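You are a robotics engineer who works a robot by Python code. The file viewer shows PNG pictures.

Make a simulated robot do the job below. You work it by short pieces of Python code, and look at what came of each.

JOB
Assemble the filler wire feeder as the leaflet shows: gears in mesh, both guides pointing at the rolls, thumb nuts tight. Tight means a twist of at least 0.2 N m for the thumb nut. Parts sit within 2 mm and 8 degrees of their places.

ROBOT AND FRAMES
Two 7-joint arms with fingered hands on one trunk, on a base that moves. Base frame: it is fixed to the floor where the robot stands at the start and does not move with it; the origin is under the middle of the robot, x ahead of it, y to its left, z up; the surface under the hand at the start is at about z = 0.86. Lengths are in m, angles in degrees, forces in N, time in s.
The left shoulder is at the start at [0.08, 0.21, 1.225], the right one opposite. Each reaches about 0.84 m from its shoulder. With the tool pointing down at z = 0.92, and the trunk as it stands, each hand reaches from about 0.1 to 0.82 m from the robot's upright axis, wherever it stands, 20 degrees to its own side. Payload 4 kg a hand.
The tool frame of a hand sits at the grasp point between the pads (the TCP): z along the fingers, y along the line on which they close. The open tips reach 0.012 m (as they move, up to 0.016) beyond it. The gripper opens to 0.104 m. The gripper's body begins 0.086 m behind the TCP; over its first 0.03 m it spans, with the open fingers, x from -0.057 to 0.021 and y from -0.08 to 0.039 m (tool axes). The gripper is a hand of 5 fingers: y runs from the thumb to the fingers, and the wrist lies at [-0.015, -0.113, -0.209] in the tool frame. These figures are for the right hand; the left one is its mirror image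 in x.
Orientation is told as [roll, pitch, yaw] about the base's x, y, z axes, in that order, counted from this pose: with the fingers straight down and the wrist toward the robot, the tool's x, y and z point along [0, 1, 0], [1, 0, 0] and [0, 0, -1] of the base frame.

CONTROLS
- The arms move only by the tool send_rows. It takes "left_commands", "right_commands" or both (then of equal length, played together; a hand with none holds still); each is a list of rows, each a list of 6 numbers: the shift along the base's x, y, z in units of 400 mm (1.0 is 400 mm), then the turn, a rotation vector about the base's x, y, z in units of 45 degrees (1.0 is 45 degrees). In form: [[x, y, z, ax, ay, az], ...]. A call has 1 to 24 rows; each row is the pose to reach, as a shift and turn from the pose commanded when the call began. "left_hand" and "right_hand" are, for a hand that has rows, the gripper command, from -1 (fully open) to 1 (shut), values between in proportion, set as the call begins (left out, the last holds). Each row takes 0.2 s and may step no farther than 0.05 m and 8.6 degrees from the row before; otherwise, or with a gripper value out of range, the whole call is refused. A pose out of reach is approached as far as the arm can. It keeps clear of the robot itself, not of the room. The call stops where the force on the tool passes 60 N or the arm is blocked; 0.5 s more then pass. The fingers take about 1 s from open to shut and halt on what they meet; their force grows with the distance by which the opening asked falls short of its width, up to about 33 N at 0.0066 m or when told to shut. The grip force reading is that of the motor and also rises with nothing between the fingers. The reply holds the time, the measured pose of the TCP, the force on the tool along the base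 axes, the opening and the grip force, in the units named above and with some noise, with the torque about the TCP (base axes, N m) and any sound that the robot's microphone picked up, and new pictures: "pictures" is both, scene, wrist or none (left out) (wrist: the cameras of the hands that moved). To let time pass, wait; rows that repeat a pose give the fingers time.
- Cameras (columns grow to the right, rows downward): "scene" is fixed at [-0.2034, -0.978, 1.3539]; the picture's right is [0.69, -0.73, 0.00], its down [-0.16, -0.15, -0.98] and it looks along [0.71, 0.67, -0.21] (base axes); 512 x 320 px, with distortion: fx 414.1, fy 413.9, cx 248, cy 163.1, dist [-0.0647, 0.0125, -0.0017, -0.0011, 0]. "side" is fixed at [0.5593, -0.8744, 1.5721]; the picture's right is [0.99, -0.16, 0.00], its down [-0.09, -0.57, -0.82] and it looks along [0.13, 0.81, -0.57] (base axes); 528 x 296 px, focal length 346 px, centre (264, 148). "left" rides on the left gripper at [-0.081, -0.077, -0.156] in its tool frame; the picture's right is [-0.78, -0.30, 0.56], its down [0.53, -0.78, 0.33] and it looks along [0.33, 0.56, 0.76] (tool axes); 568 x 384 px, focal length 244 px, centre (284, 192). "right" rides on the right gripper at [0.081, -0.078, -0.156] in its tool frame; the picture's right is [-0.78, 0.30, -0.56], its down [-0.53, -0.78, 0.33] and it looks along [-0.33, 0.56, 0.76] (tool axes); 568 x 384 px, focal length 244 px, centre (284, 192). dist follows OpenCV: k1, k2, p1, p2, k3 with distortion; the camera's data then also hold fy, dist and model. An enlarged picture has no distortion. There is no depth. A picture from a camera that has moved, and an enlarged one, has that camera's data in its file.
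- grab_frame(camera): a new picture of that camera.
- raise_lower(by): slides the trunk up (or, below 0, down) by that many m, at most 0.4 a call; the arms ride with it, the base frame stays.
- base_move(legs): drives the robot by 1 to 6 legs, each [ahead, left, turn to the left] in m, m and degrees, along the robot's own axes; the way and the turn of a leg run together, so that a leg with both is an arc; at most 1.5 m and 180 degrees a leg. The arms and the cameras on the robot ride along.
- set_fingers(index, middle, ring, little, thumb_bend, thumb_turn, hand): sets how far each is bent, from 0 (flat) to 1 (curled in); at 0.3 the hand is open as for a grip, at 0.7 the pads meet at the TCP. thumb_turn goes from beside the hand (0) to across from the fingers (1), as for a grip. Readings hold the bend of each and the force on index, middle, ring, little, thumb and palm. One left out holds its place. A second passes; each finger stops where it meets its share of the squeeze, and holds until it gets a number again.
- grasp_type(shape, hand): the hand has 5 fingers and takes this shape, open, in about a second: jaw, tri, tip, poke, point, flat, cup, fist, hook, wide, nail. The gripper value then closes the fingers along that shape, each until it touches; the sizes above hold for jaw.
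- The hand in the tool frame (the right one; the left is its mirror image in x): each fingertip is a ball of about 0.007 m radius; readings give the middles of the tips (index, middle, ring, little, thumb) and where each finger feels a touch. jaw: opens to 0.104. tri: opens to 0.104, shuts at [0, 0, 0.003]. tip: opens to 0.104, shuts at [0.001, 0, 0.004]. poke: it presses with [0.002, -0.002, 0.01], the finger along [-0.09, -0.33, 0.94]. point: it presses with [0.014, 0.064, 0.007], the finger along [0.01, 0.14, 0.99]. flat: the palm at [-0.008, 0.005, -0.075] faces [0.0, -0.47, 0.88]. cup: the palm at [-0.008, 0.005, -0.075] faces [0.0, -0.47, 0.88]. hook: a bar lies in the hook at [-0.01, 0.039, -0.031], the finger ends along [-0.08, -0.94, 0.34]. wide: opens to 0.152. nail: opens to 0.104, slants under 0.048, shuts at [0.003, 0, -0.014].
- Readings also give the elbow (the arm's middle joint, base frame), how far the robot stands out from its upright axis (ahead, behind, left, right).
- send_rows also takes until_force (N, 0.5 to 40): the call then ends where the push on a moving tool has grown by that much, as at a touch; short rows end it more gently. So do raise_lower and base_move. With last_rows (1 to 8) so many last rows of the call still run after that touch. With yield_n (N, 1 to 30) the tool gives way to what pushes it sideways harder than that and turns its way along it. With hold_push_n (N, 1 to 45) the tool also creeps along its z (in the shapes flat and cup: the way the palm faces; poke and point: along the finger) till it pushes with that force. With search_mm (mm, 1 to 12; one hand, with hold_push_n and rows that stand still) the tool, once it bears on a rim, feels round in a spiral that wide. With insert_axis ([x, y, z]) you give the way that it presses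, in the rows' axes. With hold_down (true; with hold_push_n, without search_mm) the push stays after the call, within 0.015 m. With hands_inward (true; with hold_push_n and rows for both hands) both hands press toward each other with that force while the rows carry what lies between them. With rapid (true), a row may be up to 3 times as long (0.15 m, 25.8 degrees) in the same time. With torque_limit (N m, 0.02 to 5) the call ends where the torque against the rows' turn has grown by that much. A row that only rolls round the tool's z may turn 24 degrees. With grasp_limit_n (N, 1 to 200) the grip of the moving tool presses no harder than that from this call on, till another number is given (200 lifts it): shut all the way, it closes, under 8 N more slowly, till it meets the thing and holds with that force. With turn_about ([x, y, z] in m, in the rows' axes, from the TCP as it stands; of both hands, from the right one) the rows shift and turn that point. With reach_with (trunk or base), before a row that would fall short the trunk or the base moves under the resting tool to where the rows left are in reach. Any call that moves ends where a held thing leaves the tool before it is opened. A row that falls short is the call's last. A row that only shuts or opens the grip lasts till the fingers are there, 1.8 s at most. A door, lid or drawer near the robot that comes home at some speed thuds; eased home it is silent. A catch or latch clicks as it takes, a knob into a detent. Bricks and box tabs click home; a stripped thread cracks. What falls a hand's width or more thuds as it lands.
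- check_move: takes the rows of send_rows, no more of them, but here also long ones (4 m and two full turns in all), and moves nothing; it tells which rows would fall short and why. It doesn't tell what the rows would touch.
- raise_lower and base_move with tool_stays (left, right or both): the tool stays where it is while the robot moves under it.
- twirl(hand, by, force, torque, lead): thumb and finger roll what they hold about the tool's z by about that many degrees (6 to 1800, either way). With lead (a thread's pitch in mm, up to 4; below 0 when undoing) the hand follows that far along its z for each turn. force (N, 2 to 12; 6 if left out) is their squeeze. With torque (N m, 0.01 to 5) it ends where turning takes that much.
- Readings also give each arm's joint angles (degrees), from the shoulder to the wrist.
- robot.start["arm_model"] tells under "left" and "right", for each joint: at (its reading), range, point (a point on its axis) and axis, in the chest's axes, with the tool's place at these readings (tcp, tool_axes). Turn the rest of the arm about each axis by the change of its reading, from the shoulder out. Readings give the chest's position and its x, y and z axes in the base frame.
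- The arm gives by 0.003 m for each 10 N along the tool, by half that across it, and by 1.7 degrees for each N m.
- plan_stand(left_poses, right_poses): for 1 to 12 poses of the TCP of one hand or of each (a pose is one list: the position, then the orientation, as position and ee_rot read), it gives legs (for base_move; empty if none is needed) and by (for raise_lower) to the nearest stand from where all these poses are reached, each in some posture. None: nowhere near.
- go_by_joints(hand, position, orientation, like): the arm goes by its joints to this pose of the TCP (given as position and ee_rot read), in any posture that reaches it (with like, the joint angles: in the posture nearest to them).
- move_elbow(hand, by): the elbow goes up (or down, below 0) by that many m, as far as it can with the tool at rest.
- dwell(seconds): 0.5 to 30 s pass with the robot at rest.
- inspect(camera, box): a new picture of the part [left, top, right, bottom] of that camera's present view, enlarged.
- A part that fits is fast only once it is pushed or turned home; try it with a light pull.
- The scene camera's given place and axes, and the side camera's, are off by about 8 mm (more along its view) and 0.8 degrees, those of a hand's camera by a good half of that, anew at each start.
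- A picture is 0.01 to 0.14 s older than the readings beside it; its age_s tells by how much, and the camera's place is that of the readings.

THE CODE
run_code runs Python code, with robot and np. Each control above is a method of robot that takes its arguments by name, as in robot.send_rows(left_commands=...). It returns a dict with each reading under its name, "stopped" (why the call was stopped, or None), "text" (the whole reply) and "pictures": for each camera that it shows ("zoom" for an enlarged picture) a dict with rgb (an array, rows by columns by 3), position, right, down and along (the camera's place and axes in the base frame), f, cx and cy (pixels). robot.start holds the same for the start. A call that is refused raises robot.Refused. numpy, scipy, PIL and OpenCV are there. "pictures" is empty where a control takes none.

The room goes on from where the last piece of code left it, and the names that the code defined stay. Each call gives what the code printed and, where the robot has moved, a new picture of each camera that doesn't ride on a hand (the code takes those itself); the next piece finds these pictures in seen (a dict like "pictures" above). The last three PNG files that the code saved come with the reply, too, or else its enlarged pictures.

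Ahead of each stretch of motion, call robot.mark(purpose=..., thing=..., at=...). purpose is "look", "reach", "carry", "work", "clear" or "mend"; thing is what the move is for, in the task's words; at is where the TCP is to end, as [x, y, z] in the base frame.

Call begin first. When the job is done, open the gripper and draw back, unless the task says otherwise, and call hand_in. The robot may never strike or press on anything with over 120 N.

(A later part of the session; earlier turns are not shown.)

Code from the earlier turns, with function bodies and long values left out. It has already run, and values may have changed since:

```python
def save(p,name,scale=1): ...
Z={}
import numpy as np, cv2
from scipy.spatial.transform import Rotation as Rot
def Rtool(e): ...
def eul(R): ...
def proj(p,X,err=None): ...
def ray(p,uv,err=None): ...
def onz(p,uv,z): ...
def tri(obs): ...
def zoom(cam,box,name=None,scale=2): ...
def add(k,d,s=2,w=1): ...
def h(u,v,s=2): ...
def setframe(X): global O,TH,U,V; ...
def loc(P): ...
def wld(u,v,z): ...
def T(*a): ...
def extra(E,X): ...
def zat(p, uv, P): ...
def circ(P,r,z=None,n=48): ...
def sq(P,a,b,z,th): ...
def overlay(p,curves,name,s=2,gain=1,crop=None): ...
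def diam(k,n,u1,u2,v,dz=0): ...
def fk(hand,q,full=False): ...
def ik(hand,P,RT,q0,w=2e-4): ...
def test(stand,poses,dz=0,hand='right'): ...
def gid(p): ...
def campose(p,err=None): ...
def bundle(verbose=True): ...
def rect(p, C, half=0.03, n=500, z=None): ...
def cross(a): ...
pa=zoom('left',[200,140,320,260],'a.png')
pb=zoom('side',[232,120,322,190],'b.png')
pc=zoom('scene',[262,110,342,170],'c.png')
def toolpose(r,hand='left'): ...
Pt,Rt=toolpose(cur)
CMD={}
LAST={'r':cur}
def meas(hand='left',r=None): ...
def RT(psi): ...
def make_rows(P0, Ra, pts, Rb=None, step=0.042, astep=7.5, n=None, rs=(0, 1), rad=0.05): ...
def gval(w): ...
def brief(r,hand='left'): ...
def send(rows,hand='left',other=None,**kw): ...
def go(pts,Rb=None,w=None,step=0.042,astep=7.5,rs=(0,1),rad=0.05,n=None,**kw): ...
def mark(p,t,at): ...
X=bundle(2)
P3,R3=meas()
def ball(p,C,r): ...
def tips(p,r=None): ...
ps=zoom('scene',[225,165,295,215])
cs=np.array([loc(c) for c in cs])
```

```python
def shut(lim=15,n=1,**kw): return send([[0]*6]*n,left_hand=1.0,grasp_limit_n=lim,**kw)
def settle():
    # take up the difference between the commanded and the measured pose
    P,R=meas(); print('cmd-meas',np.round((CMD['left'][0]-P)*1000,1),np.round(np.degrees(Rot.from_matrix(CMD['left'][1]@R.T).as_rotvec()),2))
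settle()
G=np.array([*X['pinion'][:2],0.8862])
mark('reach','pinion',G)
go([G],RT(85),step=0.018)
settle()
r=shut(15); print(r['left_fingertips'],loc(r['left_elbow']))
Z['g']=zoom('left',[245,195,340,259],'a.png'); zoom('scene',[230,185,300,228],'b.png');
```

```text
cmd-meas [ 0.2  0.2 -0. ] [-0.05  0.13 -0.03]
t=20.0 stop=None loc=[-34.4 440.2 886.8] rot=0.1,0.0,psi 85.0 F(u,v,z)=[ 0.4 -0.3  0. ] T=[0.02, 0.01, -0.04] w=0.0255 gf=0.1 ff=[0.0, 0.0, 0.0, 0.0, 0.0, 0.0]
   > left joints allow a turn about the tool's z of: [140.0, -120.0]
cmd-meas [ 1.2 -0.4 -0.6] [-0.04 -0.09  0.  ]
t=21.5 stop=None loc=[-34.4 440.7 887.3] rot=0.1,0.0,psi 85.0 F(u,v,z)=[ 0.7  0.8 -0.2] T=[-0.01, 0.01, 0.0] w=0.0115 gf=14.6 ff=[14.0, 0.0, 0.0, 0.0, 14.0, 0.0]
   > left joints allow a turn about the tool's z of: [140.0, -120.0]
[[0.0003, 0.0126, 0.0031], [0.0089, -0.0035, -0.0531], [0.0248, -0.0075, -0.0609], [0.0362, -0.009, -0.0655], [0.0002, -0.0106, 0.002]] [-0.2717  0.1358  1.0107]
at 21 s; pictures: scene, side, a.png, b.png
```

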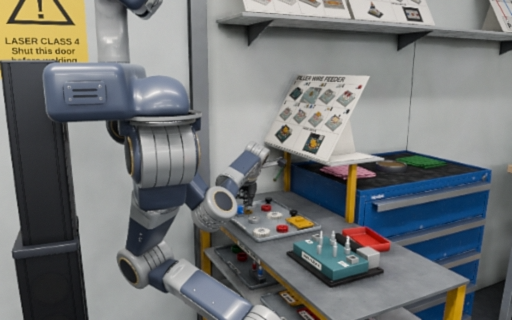

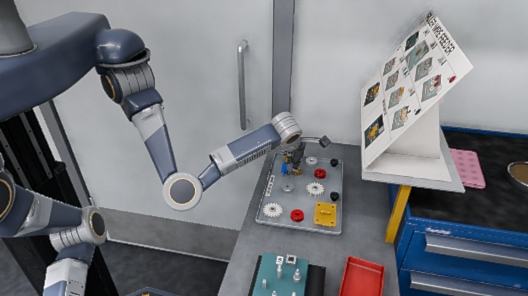

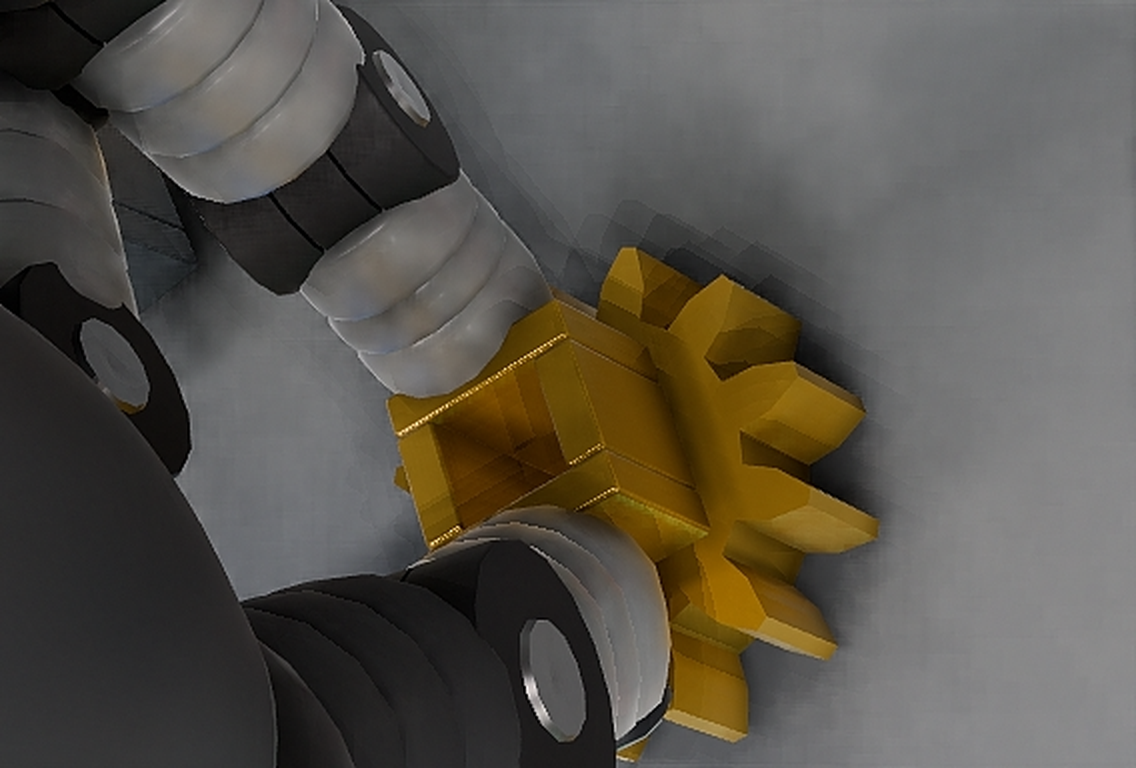

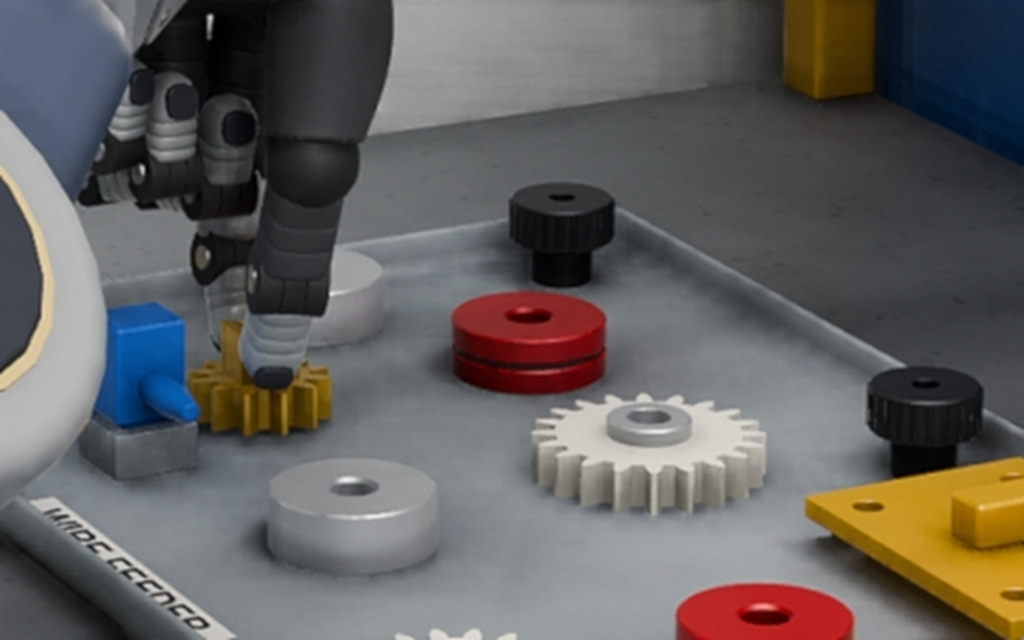

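```python
ZD=X['sIN'][2]-0.012
hov=np.array([*X['shaft'][:2],0.958])
P=CMD['left'][0]
mark('carry','pinion',[*hov[:2],ZD+0.024])
r=go([[P[0],P[1],0.99],[hov[0],hov[1],1.0],hov],RT(0),rs=(0.12,0.85),rad=0.07)
settle(); print(r['left_joint angles'],loc(r['left_elbow']),r['left_fingertips'])
Z['h1']=zoom('left',[245,195,340,259],'a.png'); Z['h1w']=zoom('left',[230,120,460,300],'b.png'); Z['h1s']=zoom('scene',[295,215,365,258],'c.png');
```

```text
t=25.4 stop=None loc=[-47.8  -0.8 960.3] rot=0.1,-0.1,psi 0.3 F(u,v,z)=[-0.6  0.2 -1.7] T=[-0.02, 0.01, 0.01] w=0.01 gf=15.2 ff=[13.5, 0.0, 0.0, 0.0, 13.4, 0.0]
   > left joints allow a turn about the tool's z of: [190.0, 0.0]
cmd-meas [ 2.1  0.1 -2.3] [-0.06  0.13 -0.3 ]
[-66.7, 40.8, 39.8, 94.3, -42.5, -88.6, 16.8] [-0.3918  0.0867  0.9884] [[0.0003, 0.0126, 0.0031], [0.0072, -0.0019, -0.0582], [0.0246, -0.0038, -0.0656], [0.0369, -0.0057, -0.0705], [0.0004, -0.0113, 0.0032]]
at 25 s; pictures: scene, side, a.png, b.png, c.png
```

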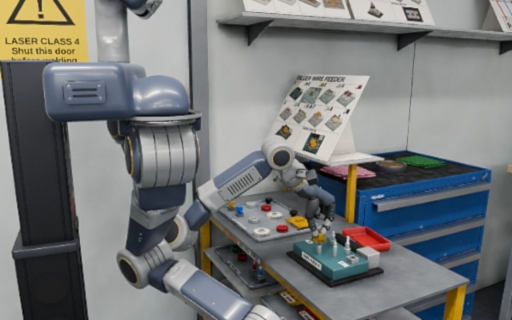

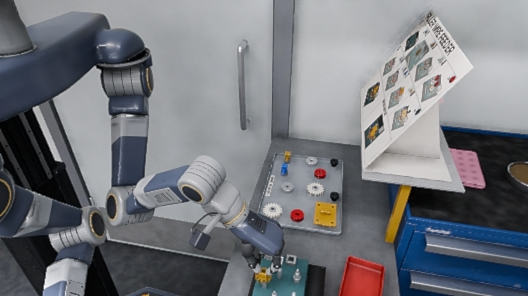

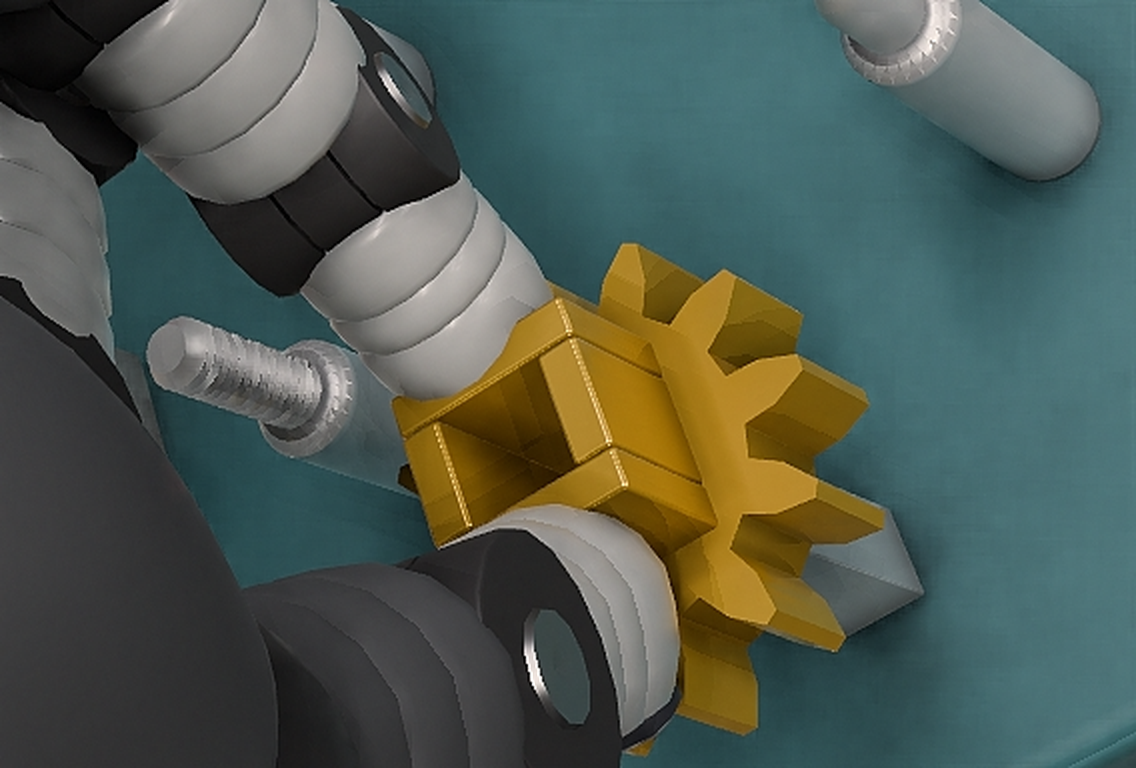

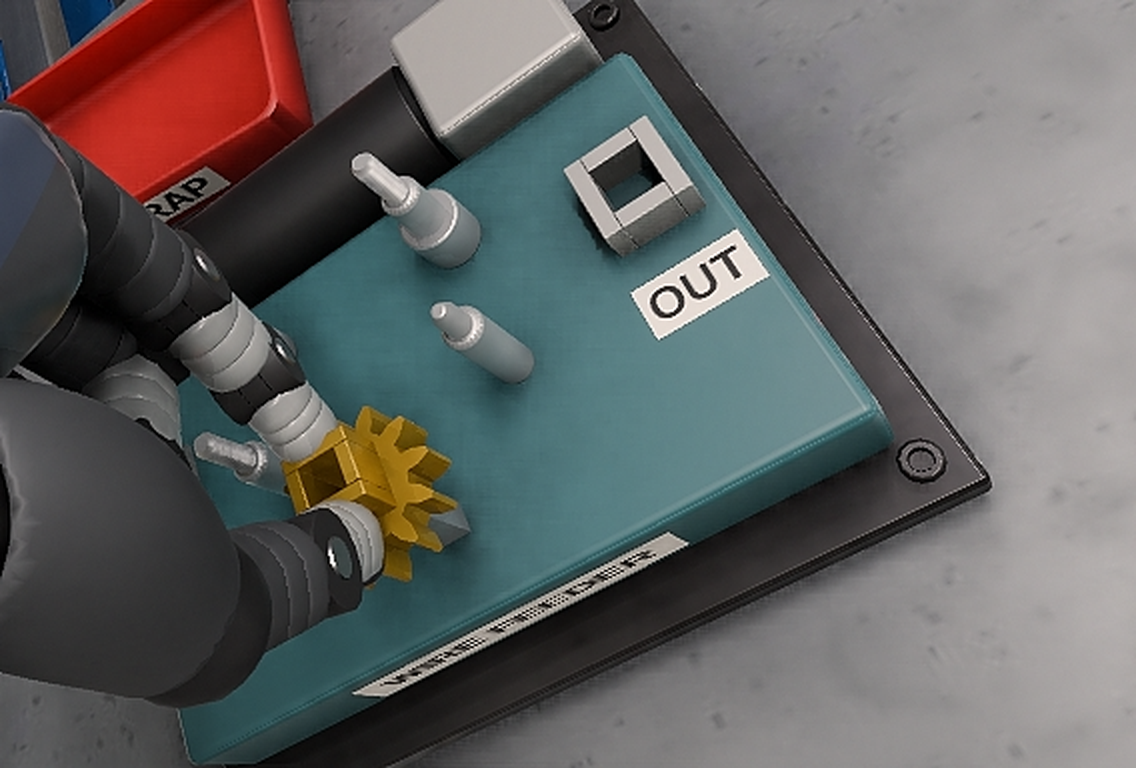

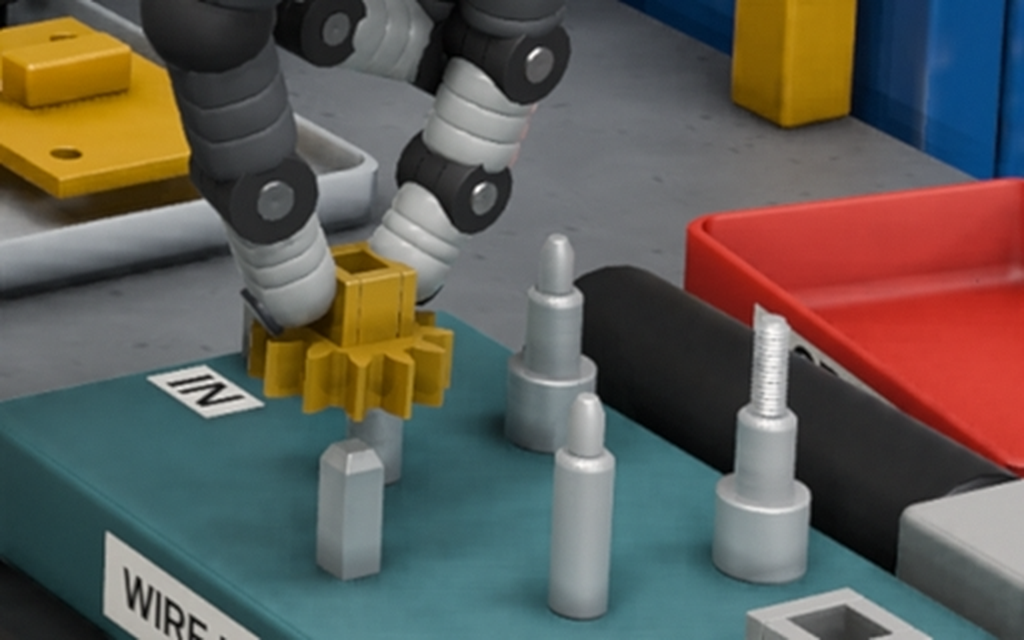

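```python
Z['h1d']=zoom('side',[228,250,316,296],'a.png')
add('h1',dict(P1=(166,356)))
add('h1w',dict(P1=(202,447),P3=(437,310),P4=(359,160),sOUT=(622,176)))
add('h1s',dict(P2=(557,238),P3=(586,396),shaft=(351,444)))
X=bundle(1)
PC=np.array([-0.0818,-0.0768,-0.1555]); RC=Rot.from_matrix(np.array([[-0.7759,0.535,0.3343],[-0.2965,-0.777,0.5553],[0.5568,0.3318,0.7615]])).as_matrix()
def toolfromcam(p):
    R=np.array([p['right'],p['down'],p['along']],float).T; R=Rot.from_matrix(R).as_matrix()@RC.T
    return np.array(p['position'])-R@PC,R
Pn,Rn=toolfromcam(Z['h1']); print(loc(Pn)*1000,eul(Rn)-[0,0,TH], loc(CMD['left'][0])*1000)
Q=tri([(Z['h1'],h(509,440)),(Z['h1s'],h(361,261))]); print(loc(Q)*1000, loc(X['shaft'])*1000)
def pinion_model(C,yaw):
    return [sq(C,.0145,.0145,C[2],TH+yaw),sq(C,.0085,.0085,C[2],TH+yaw),sq(C,.0145,.0145,C[2]-.012,TH+yaw),circ(C,.0173,C[2]-.012),circ(C,.0173,C[2]-.022)]
sh=[(sq(X['shaft'],.008,.008,ZD,TH),(255,0,0)),(sq(X['shaft'],.005,.005,X['shaft'][2],TH),(255,0,0))]
overlay(Z['h1d'],pinion_model(Q,0)+sh,'a.png');overlay(Z['h1'],pinion_model(Q,0)+sh,'b.png');overlay(Z['h1s'],pinion_model(Q,0)+sh,'c.png')
```

```text
O [ 0.6674 -0.4651  0.    ] -21.207934235216964 cost 48.40430962564058 249
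scene [ 1.4 -0.3  4.1] [-0.47  0.18  0.14]
side [-5.   0.2 -5.4] [-0.32  0.   -0.02]
left [-0.2  1.7 -3. ] [-0.29  0.1   0.05]
right [3.5 0.6 5.6] [-0.41  0.53 -0.32]
left [-0.   0.1 -0.1] [-0.03 -0.   -0.  ]
left [0.1 0.1 0. ] [-0.01  0.04  0.11]
left [0.1 0.  0.1] [-0.03 -0.01 -0.11]
left [-0.1 -0.2 -0.1] [ 0.03 -0.02  0.01]
right [0.1 0.  0.1] [-0.05  0.07 -0.04]
[-49.1228   0.0784 960.0205] [ 0.1059 -0.0514  0.2473] [-46.1523   0.1705 958.    ]
[-47.4767  -2.4033 957.6671] [-45.8073   0.1851 922.7621]
at 25 s; pictures: a.png, b.png, c.png
```

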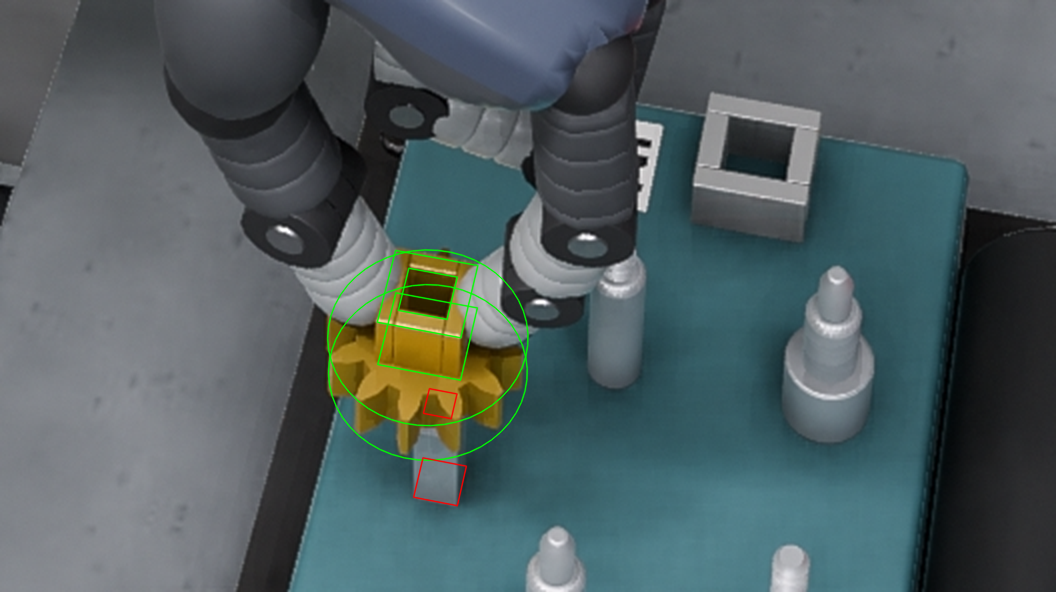

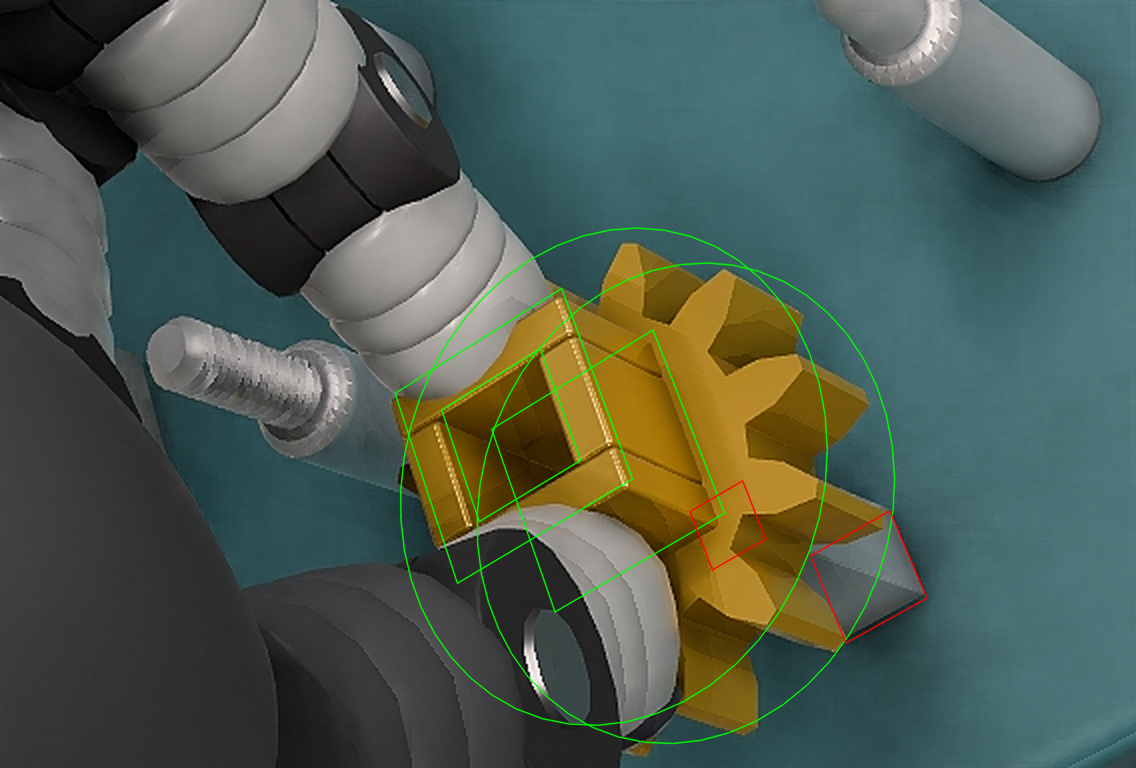

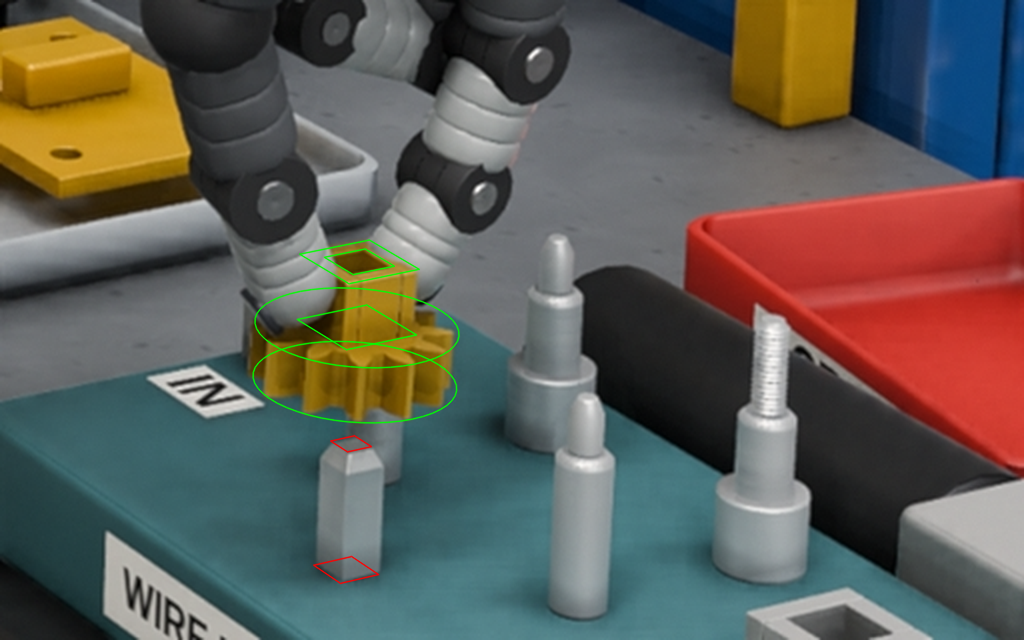

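```python
def rel(du=0,dv=0,dz=0): return CMD['left'][0]+du*1e-3*U+dv*1e-3*V+np.array([0,0,dz*1e-3])
def now():
    p=robot.grab_frame(camera='left')['pictures']['left']; P,R=toolfromcam(p); print('cam tcp',np.round(loc(P)*1000,1),np.round(eul(R)-[0,0,TH],2),'cmd',np.round(loc(CMD['left'][0])*1000,1)); return P,R
Qt=Rn.T@(Q-Pn); print('bore in tool',Qt*1000)
r=go([rel(1.8,2.0,-11.5)],step=0.008)
Pn,Rn=now(); Q=Pn+Rn@Qt; print(loc(Q)*1000)
a=zoom('side',[228,250,316,296]);b=zoom('scene',[295,215,365,258])
overlay(a,pinion_model(Q,0)+sh,'a.png');overlay(b,pinion_model(Q,0)+sh,'b.png')
```

```text
bore in tool [-2.4932  1.6332  2.3503]
t=26.2 stop=None loc=[-44.3   2.1 947.7] rot=0.2,-0.1,psi 0.2 F(u,v,z)=[ 0.1 -0.2 -0.6] T=[0.03, -0.01, 0.0] w=0.01 gf=14.9 ff=[13.4, 0.0, 0.0, 0.0, 13.3, 0.0]
   > left joints allow a turn about the tool's z of: [190.0, 0.0]
cam tcp [-44.    2.1 947.2] [ 0.15 -0.04  0.16] cmd [-44.4   2.2 946.5]
[-42.4004  -0.3403 944.8142]
at 26 s; pictures: scene, side, a.png, b.png
```

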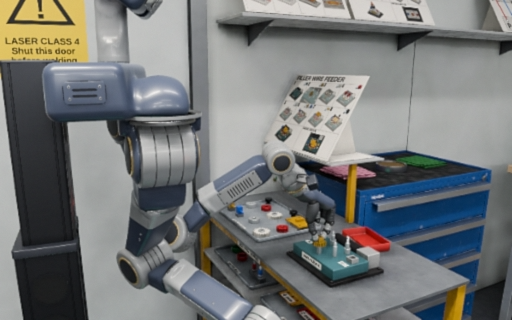

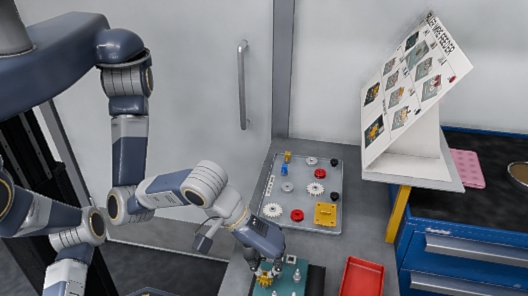

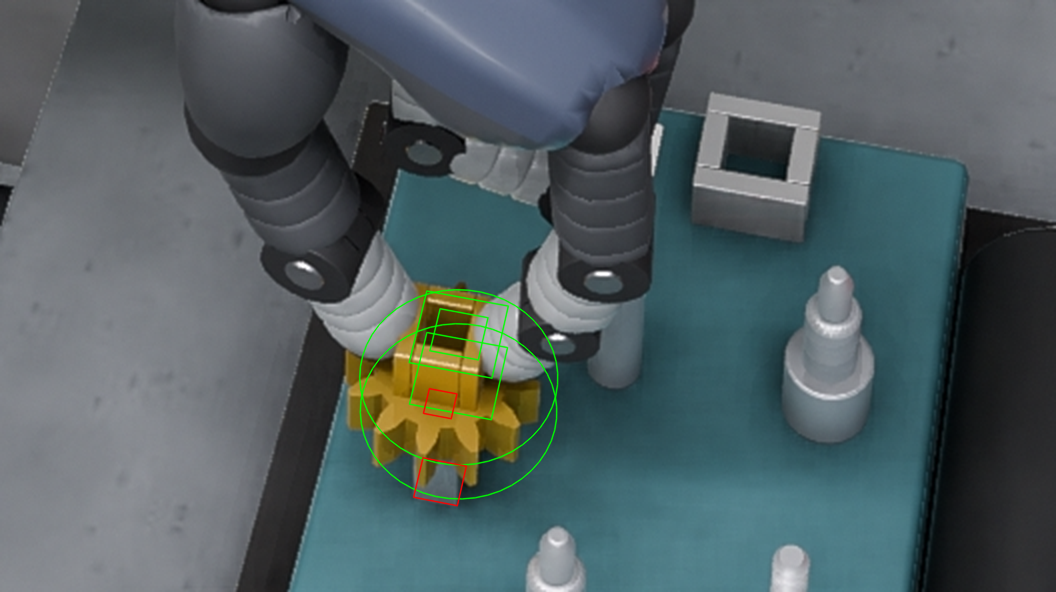

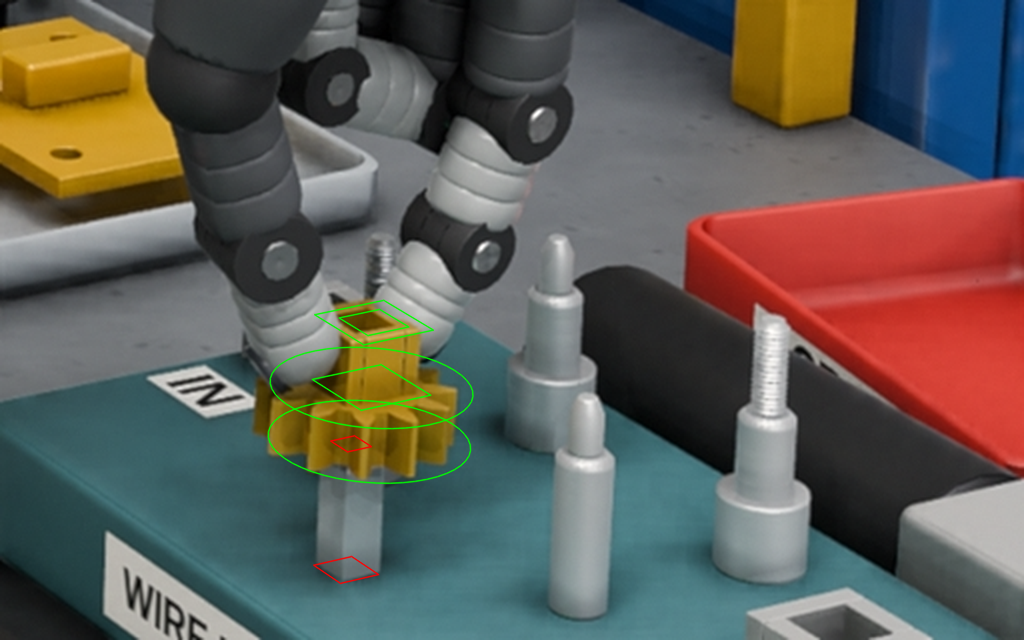

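```python
def feeder_model():
    cur=[]
    for n in ['P1','P3']: cur+=[circ(X[n],.005,ZD),circ(X[n],.005,ZD+.028),X[n]]
    for n in ['P2','P4']: cur+=[circ(X[n],.008,ZD),circ(X[n],.008,ZD+.014),circ(X[n],.005,ZD+.028),X[n]]
    cur+=[sq(X['shaft'],.008,.008,ZD,TH)]
    for n in ('sIN','sOUT'): cur+=[sq(X[n],.022,.022,X[n][2],TH),sq(X[n],.0125,.0125,X[n][2],TH)]
    return [(c,(255,0,0)) for c in cur]
Z['h2w']=zoom('left',[230,120,460,300]); overlay(Z['h2w'],feeder_model()+pinion_model(Q,0),'a.png')
overlay(Z['h1w'],feeder_model(),'b.png')
print(Z['h2w']['position'],Z['h2w']['age_s'],Z['h1w']['position'],Z['h1w']['age_s'],Z['h1']['position'])
now();
```

```text
[ 0.5258 -0.4963  1.1024] 0.043 [ 0.5204 -0.4964  1.1153] 0.022 [ 0.5204 -0.4964  1.1153]
cam tcp [-44.    2.1 947.2] [ 0.15 -0.04  0.16] cmd [-44.4   2.2 946.5]
at 26 s; pictures: a.png, b.png
```

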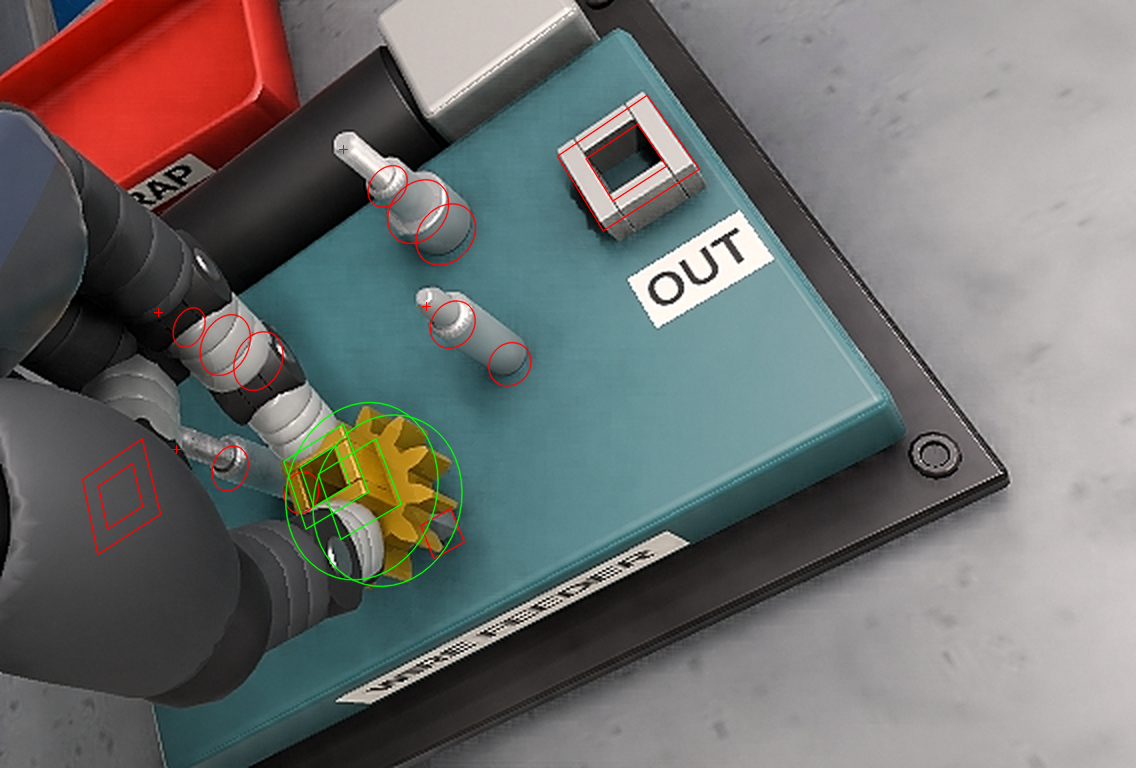

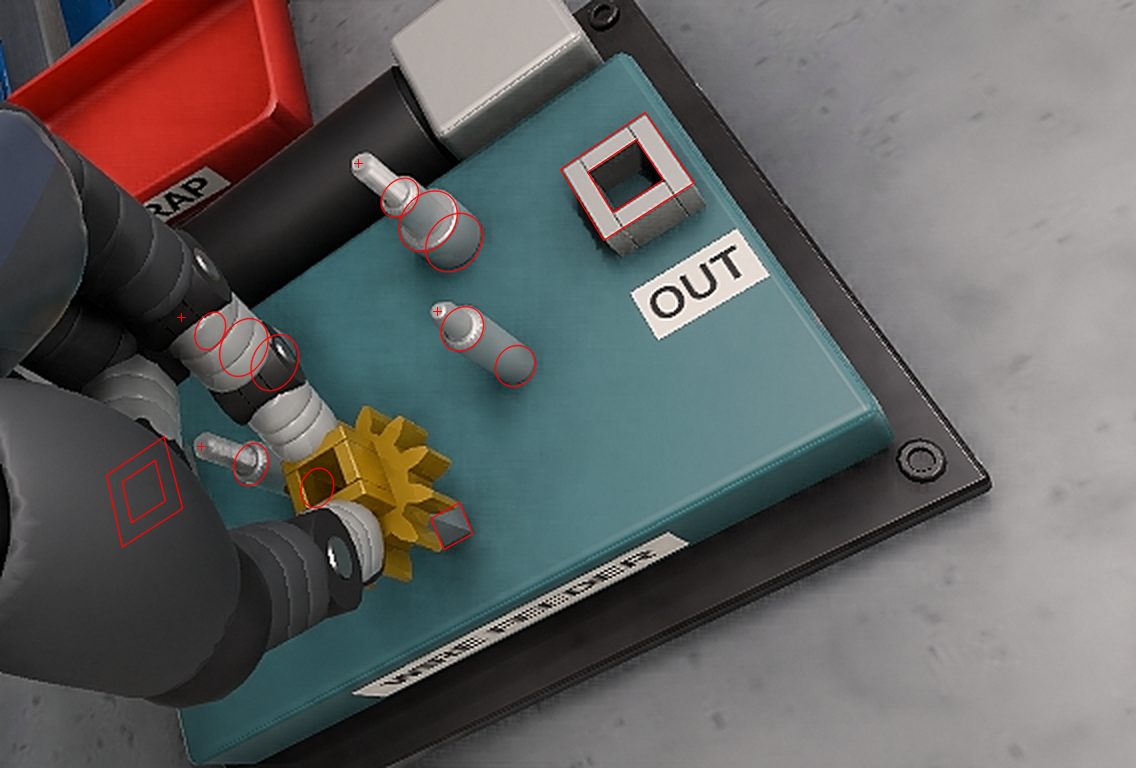

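```python
ref=None
for i in range(6):
    p=zoom('left',[330,130,425,194]); g=cv2.cvtColor(p['rgb'],cv2.COLOR_RGB2GRAY).astype(np.float32)
    if ref is None: ref=g
    print(p['age_s'],p['position'],np.round(cv2.phaseCorrelate(ref,g)[0],2))
print(LAST['r']['chest position'],LAST['r']['chest axes'],LAST['r']['left_joint angles'])
def fkw(r,hand='left'):
    P,R=fk(hand,r[hand+'_joint angles']); A=np.array(r['chest axes']).T; return np.array(r['chest position'])+A@P
print(loc(fkw(LAST['r']))*1000)
```

```text
0.043 [ 0.5258 -0.4963  1.1024] [0. 0.]
0.043 [ 0.5258 -0.4963  1.1024] [-0.01  0.  ]
0.043 [ 0.5258 -0.4963  1.1024] [-0.01 -0.  ]
0.043 [ 0.5258 -0.4963  1.1024] [-0.01 -0.  ]
0.043 [ 0.5258 -0.4963  1.1024] [-0.01 -0.  ]
0.043 [ 0.5258 -0.4963  1.1024] [-0.01  0.  ]
[0.1933, -0.2148, 1.2251] [[0.9059, -0.4235, -0.0017], [0.4235, 0.9059, 0.0006], [0.0013, -0.0013, 1.0]] [-66.5, 39.3, 40.4, 93.6, -41.4, -86.8, 17.5]
[-47.0596   3.6012 948.8368]
at 26 s; pictures: 089_zoom.png, 090_zoom.png, 091_zoom.png
```

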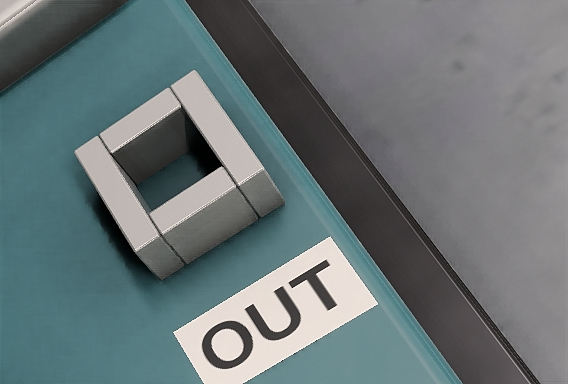

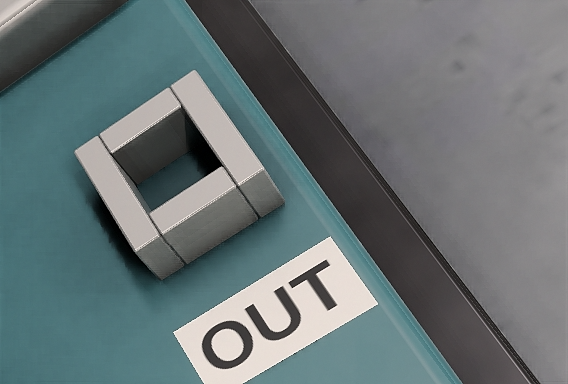

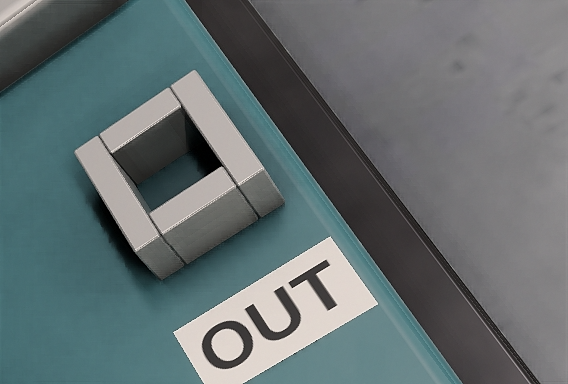

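```python
Q2=tri([(a,h(447,329)),(b,h(367,319))]); print(loc(Q2)*1000)
r=go([rel(-0.7,0,-3),rel(-0.7,0,-27)],step=0.005,until_force=5)
Pn,Rn=now(); Q=Pn+Rn@Qt; print(loc(Q)*1000,ZD)
a=zoom('side',[228,250,316,296]);b=zoom('scene',[295,215,365,258])
overlay(a,pinion_model(Q,0)+sh,'a.png');overlay(b,pinion_model(Q,0)+sh,'b.png')
```

```text
[-44.284   -0.8184 945.9963]
t=28.1 stop=None loc=[-45.4   2.  922.7] rot=0.0,-0.2,psi 0.2 F(u,v,z)=[-0.6 -0.4  3.7] T=[-0.05, 0.0, 0.0] w=0.01 gf=14.8 ff=[13.8, 0.0, 0.0, 0.0, 14.8, 0.1]
   > left joints allow a turn about the tool's z of: [190.0, 0.0]
cam tcp [-45.4   3.1 922.8] [ 0.09 -0.3   0.22] cmd [-45.1   2.2 919.5]
[-43.7683   0.5897 920.4797] 0.8991854371292564
at 28 s; pictures: scene, side, a.png, b.png
```

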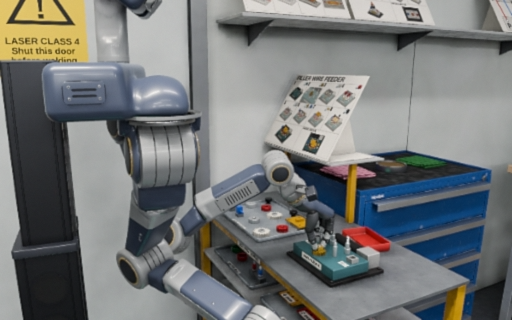

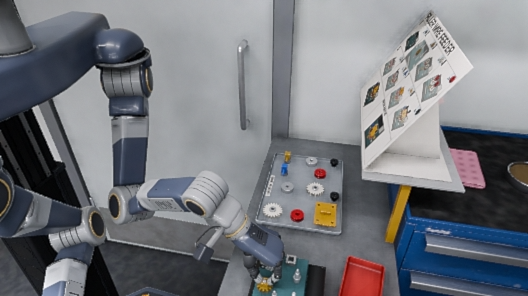

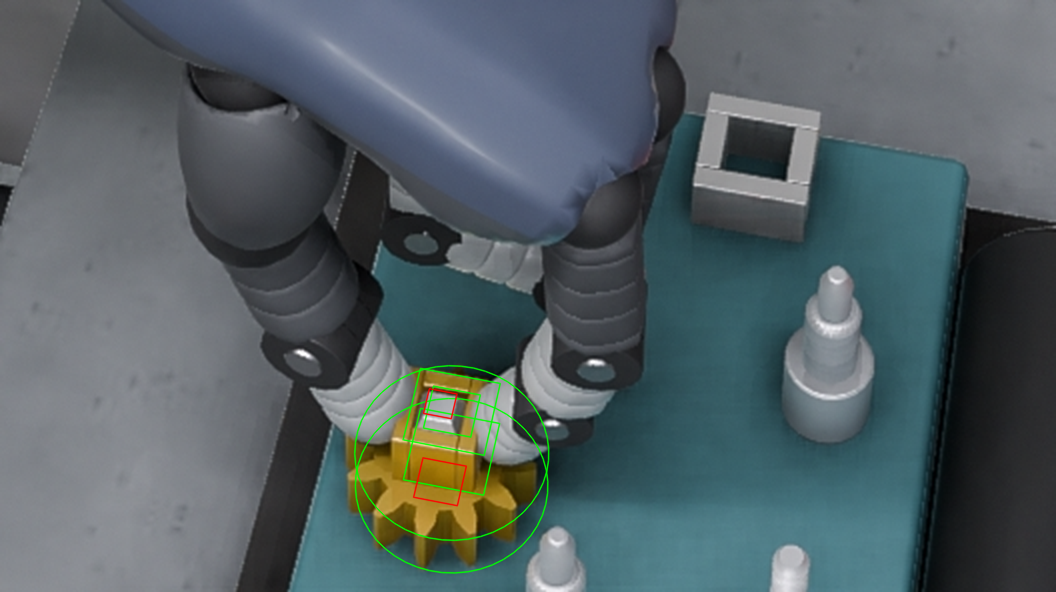

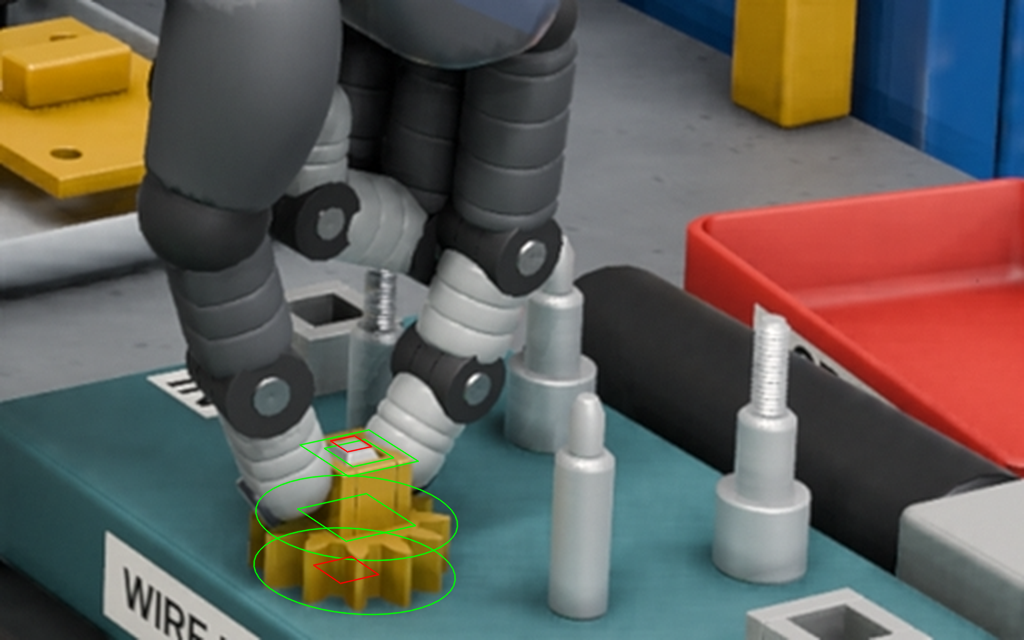

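```python
def ang(P,C): d=loc(P)-loc(C); return np.degrees(np.arctan2(d[1],d[0])),np.hypot(d[0],d[1])*1000
for t in [(662,331),(752,360),(821,438),(842,549),(812,650),(729,742),(570,353),(500,423),(462,523),(475,632),(533,717)]:
    a_,r_=ang(onz(Z['l3p'],h(*t),X['pinion'][2]-.012),X['pinion']); print(round(a_,1),round((a_+5+15)%30-15,1),round(r_,1),end=' | ')
print()
def phase(p,C,z,N=20,rr=(0.0235,0.0265),mask=None):
    # direction of a tooth (mod 360/N), from the whiteness round the rim
    a=np.radians(np.arange(0,360,.5)); S=0
    for r in np.linspace(*rr,7):
        P=np.array([C[0],C[1],z])+r*(np.cos(a)[:,None]*U+np.sin(a)[:,None]*V)
        q=proj(p,P).astype(np.float32); S=S+cv2.remap(p['rgb'],q[None,:,0],q[None,:,1],cv2.INTER_LINEAR)[0,:,0].astype(float)
    out=[]
    for k in range(4):
        s=slice(k*180,(k+1)*180); c=((S[s]-S[s].mean())*np.exp(1j*N*a[s])).sum(); out.append((round(np.degrees(np.angle(c))/N,1),int(abs(c)/1000)))
    return out
for n,ks in [('gearB',['l3b','l_tray0','r_tray0']),('gearA',['l_tray0','r_tray0','sd2'])]:
    for k in ks: print(n,k,phase(Z[k],X[n],X[n][2]-.004))
def gear_model(C,z,ph,N=20,rt=.0272,rr=.0219):
    pts=[]
    for i in range(N):
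        for da,r in [(-.30,rr),(-.22,(rt+rr)/2+.0004),(-.09,rt),(.09,rt),(.22,(rt+rr)/2+.0004),(.30,rr)]:
            a=np.radians(ph+(i+da)*360/N); pts.append(np.array([C[0],C[1],z])+r*(np.cos(a)*U+np.sin(a)*V))
    return np.array(pts+pts[:1])
save(np.hstack([rect(Z['l3b'],X['gearB'],.032,500,X['gearB'][2]-.004),rect(Z['sd2'],X['gearA'],.032,500,X['gearA'][2]-.004)]),'a.png')
```

```text
56.2 1.2 17.3 | 27.6 2.6 17.0 | -2.3 2.7 16.9 | -32.8 2.2 16.6 | -61.1 3.9 16.3 | -95.4 -0.4 16.9 | 84.8 -0.2 17.5 | 113.5 -1.5 17.2 | 143.4 -1.6 17.3 | 174.0 -1.0 17.2 | -156.5 -1.5 17.0 | 
gearB l3b [(np.float64(-8.4), 69), (np.float64(-8.2), 65), (np.float64(-8.9), 50), (np.float64(8.9), 54)]
gearB l_tray0 [(np.float64(8.8), 38), (np.float64(-8.6), 46), (np.float64(-8.0), 50), (np.float64(-8.4), 28)]
gearB r_tray0 [(np.float64(-8.8), 19), (np.float64(-8.1), 19), (np.float64(-8.0), 23), (np.float64(-8.6), 14)]
gearA l_tray0 [(np.float64(2.3), 46), (np.float64(2.5), 60), (np.float64(1.8), 54), (np.float64(2.1), 36)]
gearA r_tray0 [(np.float64(1.9), 24), (np.float64(2.7), 28), (np.float64(3.1), 28), (np.float64(2.0), 21)]
gearA sd2 [(np.float64(1.5), 29), (np.float64(3.2), 28), (np.float64(2.9), 30), (np.float64(1.2), 34)]
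at 28 s; pictures: a.png
```

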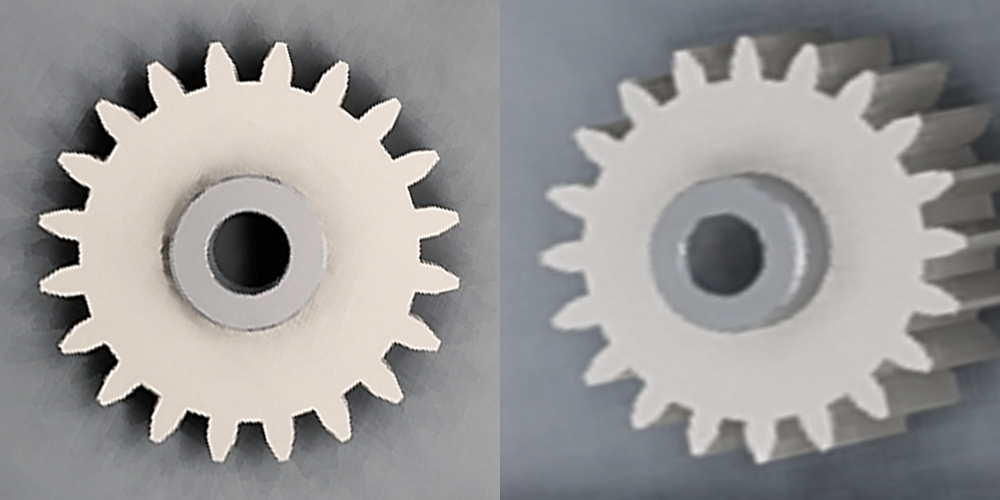

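```python
ZT=X['redA'][2]-0.014
a=rect(Z['l_tray0'],wld(0,.365,ZT+.009),.18,900)
for u in range(-120,121,20): 
    y=int(450-u*2.5); cv2.line(a,(0,y),(12,y),(0,255,0),1); cv2.putText(a,str(u),(14,y+4),0,.4,(0,255,0))
for v in range(200,541,20):
    x=int(450-(v-365)*2.5); cv2.line(a,(x,885),(x,899),(0,255,0),1); cv2.putText(a,str(v),(x-12,880),0,.4,(0,255,0))
save(a,'a.png')
```

```text
at 28 s; pictures: a.png
```

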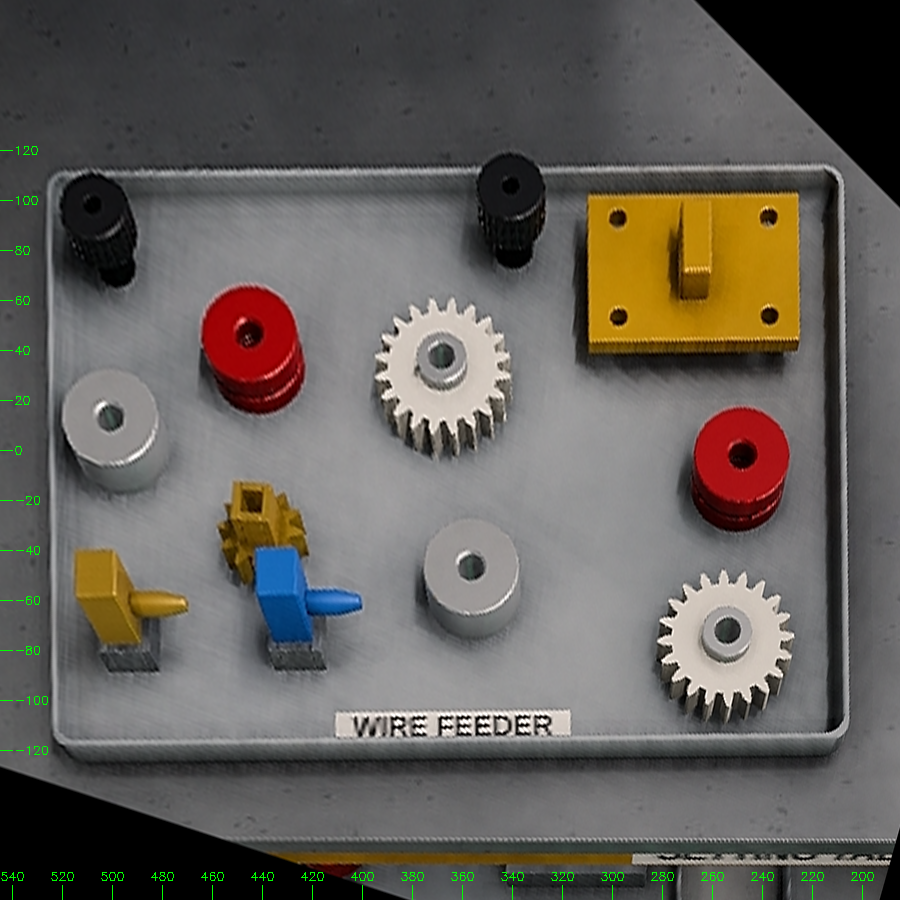

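```python
def leave(w,pts,Rb=None,hold=2,rs=(0.15,0.9),rad=0.06,tail=1,**kw):
    rows=[[0.]*6]*hold+make_rows(*CMD['left'],pts,Rb,rs=rs,rad=rad); rows+=[rows[-1]]*tail
    return send(rows,left_hand=gval(w),**kw)
hov=np.array([*X['gearB'][:2],0.93]); P=CMD['left'][0]
mark('clear','pinion',[P[0],P[1],0.975])
send([[0.]*6]*2,left_hand=gval(0.026))
mark('reach','gear',hov)
r=go([[P[0],P[1],0.995],[hov[0],hov[1],0.995],hov],RT(-53.6),rs=(0.18,0.9),rad=0.07)
r=robot.grasp_type(shape='tri',hand='left'); LAST['r']=r; brief(r); print(r['left_fingertips'],r['left_bend'],loc(r['left_elbow']))
now()
Z['l4']=zoom('left',[0,0,568,384]); overlay(Z['l4'],[X[n] for n in X],'a.png')
zoom('side',[228,250,316,296],'b.png');
```

```text
t=31.2 stop=None loc=[-46.2   4.2 922.2] rot=0.1,-0.1,psi 0.2 F(u,v,z)=[-0.4  0.5  0.3] T=[-0.01, -0.02, 0.03] w=0.0259 gf=0.2 ff=[0.0, 0.0, 0.1, 0.0, 0.0, 0.0]
   > left joints allow a turn about the tool's z of: [190.0, 0.0]
t=35.1 stop=None loc=[ 32.  367.8 931.7] rot=-0.2,-0.1,psi -53.5 F(u,v,z)=[-0.4  0.4 -0.1] T=[-0.03, 0.01, 0.02] w=0.0259 gf=0.1 ff=[0.0, 0.1, 0.0, 0.0, 0.0, 0.0]
   > left joints allow a turn about the tool's z of: [80.0, -220.0]
t=36.0 stop=None loc=[ 32.  367.8 931.6] rot=-0.2,-0.1,psi -53.5 F(u,v,z)=[ 0.8 -0.4  0.5] T=[-0.01, -0.03, 0.0] w=0.0942 gf=0.0 ff=[0.1, 0.1, 0.1, 0.1, 0.0, 0.0]
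[[-0.008, 0.0535, 0.0038], [0.0092, 0.052, 0.0048], [0.0251, -0.0069, -0.0558], [0.0357, -0.0092, -0.0616], [0.0002, -0.0574, 0.0011]] [0.33, 0.36, 0.95, 0.96, 0.34, 0.98] [-0.1899  0.2307  1.0644]
cam tcp [ 32.6 369.  931.4] [ -0.17  -0.07 -53.56] cmd [ 32.  367.7 930. ]
at 37 s; pictures: scene, side, a.png, b.png
```

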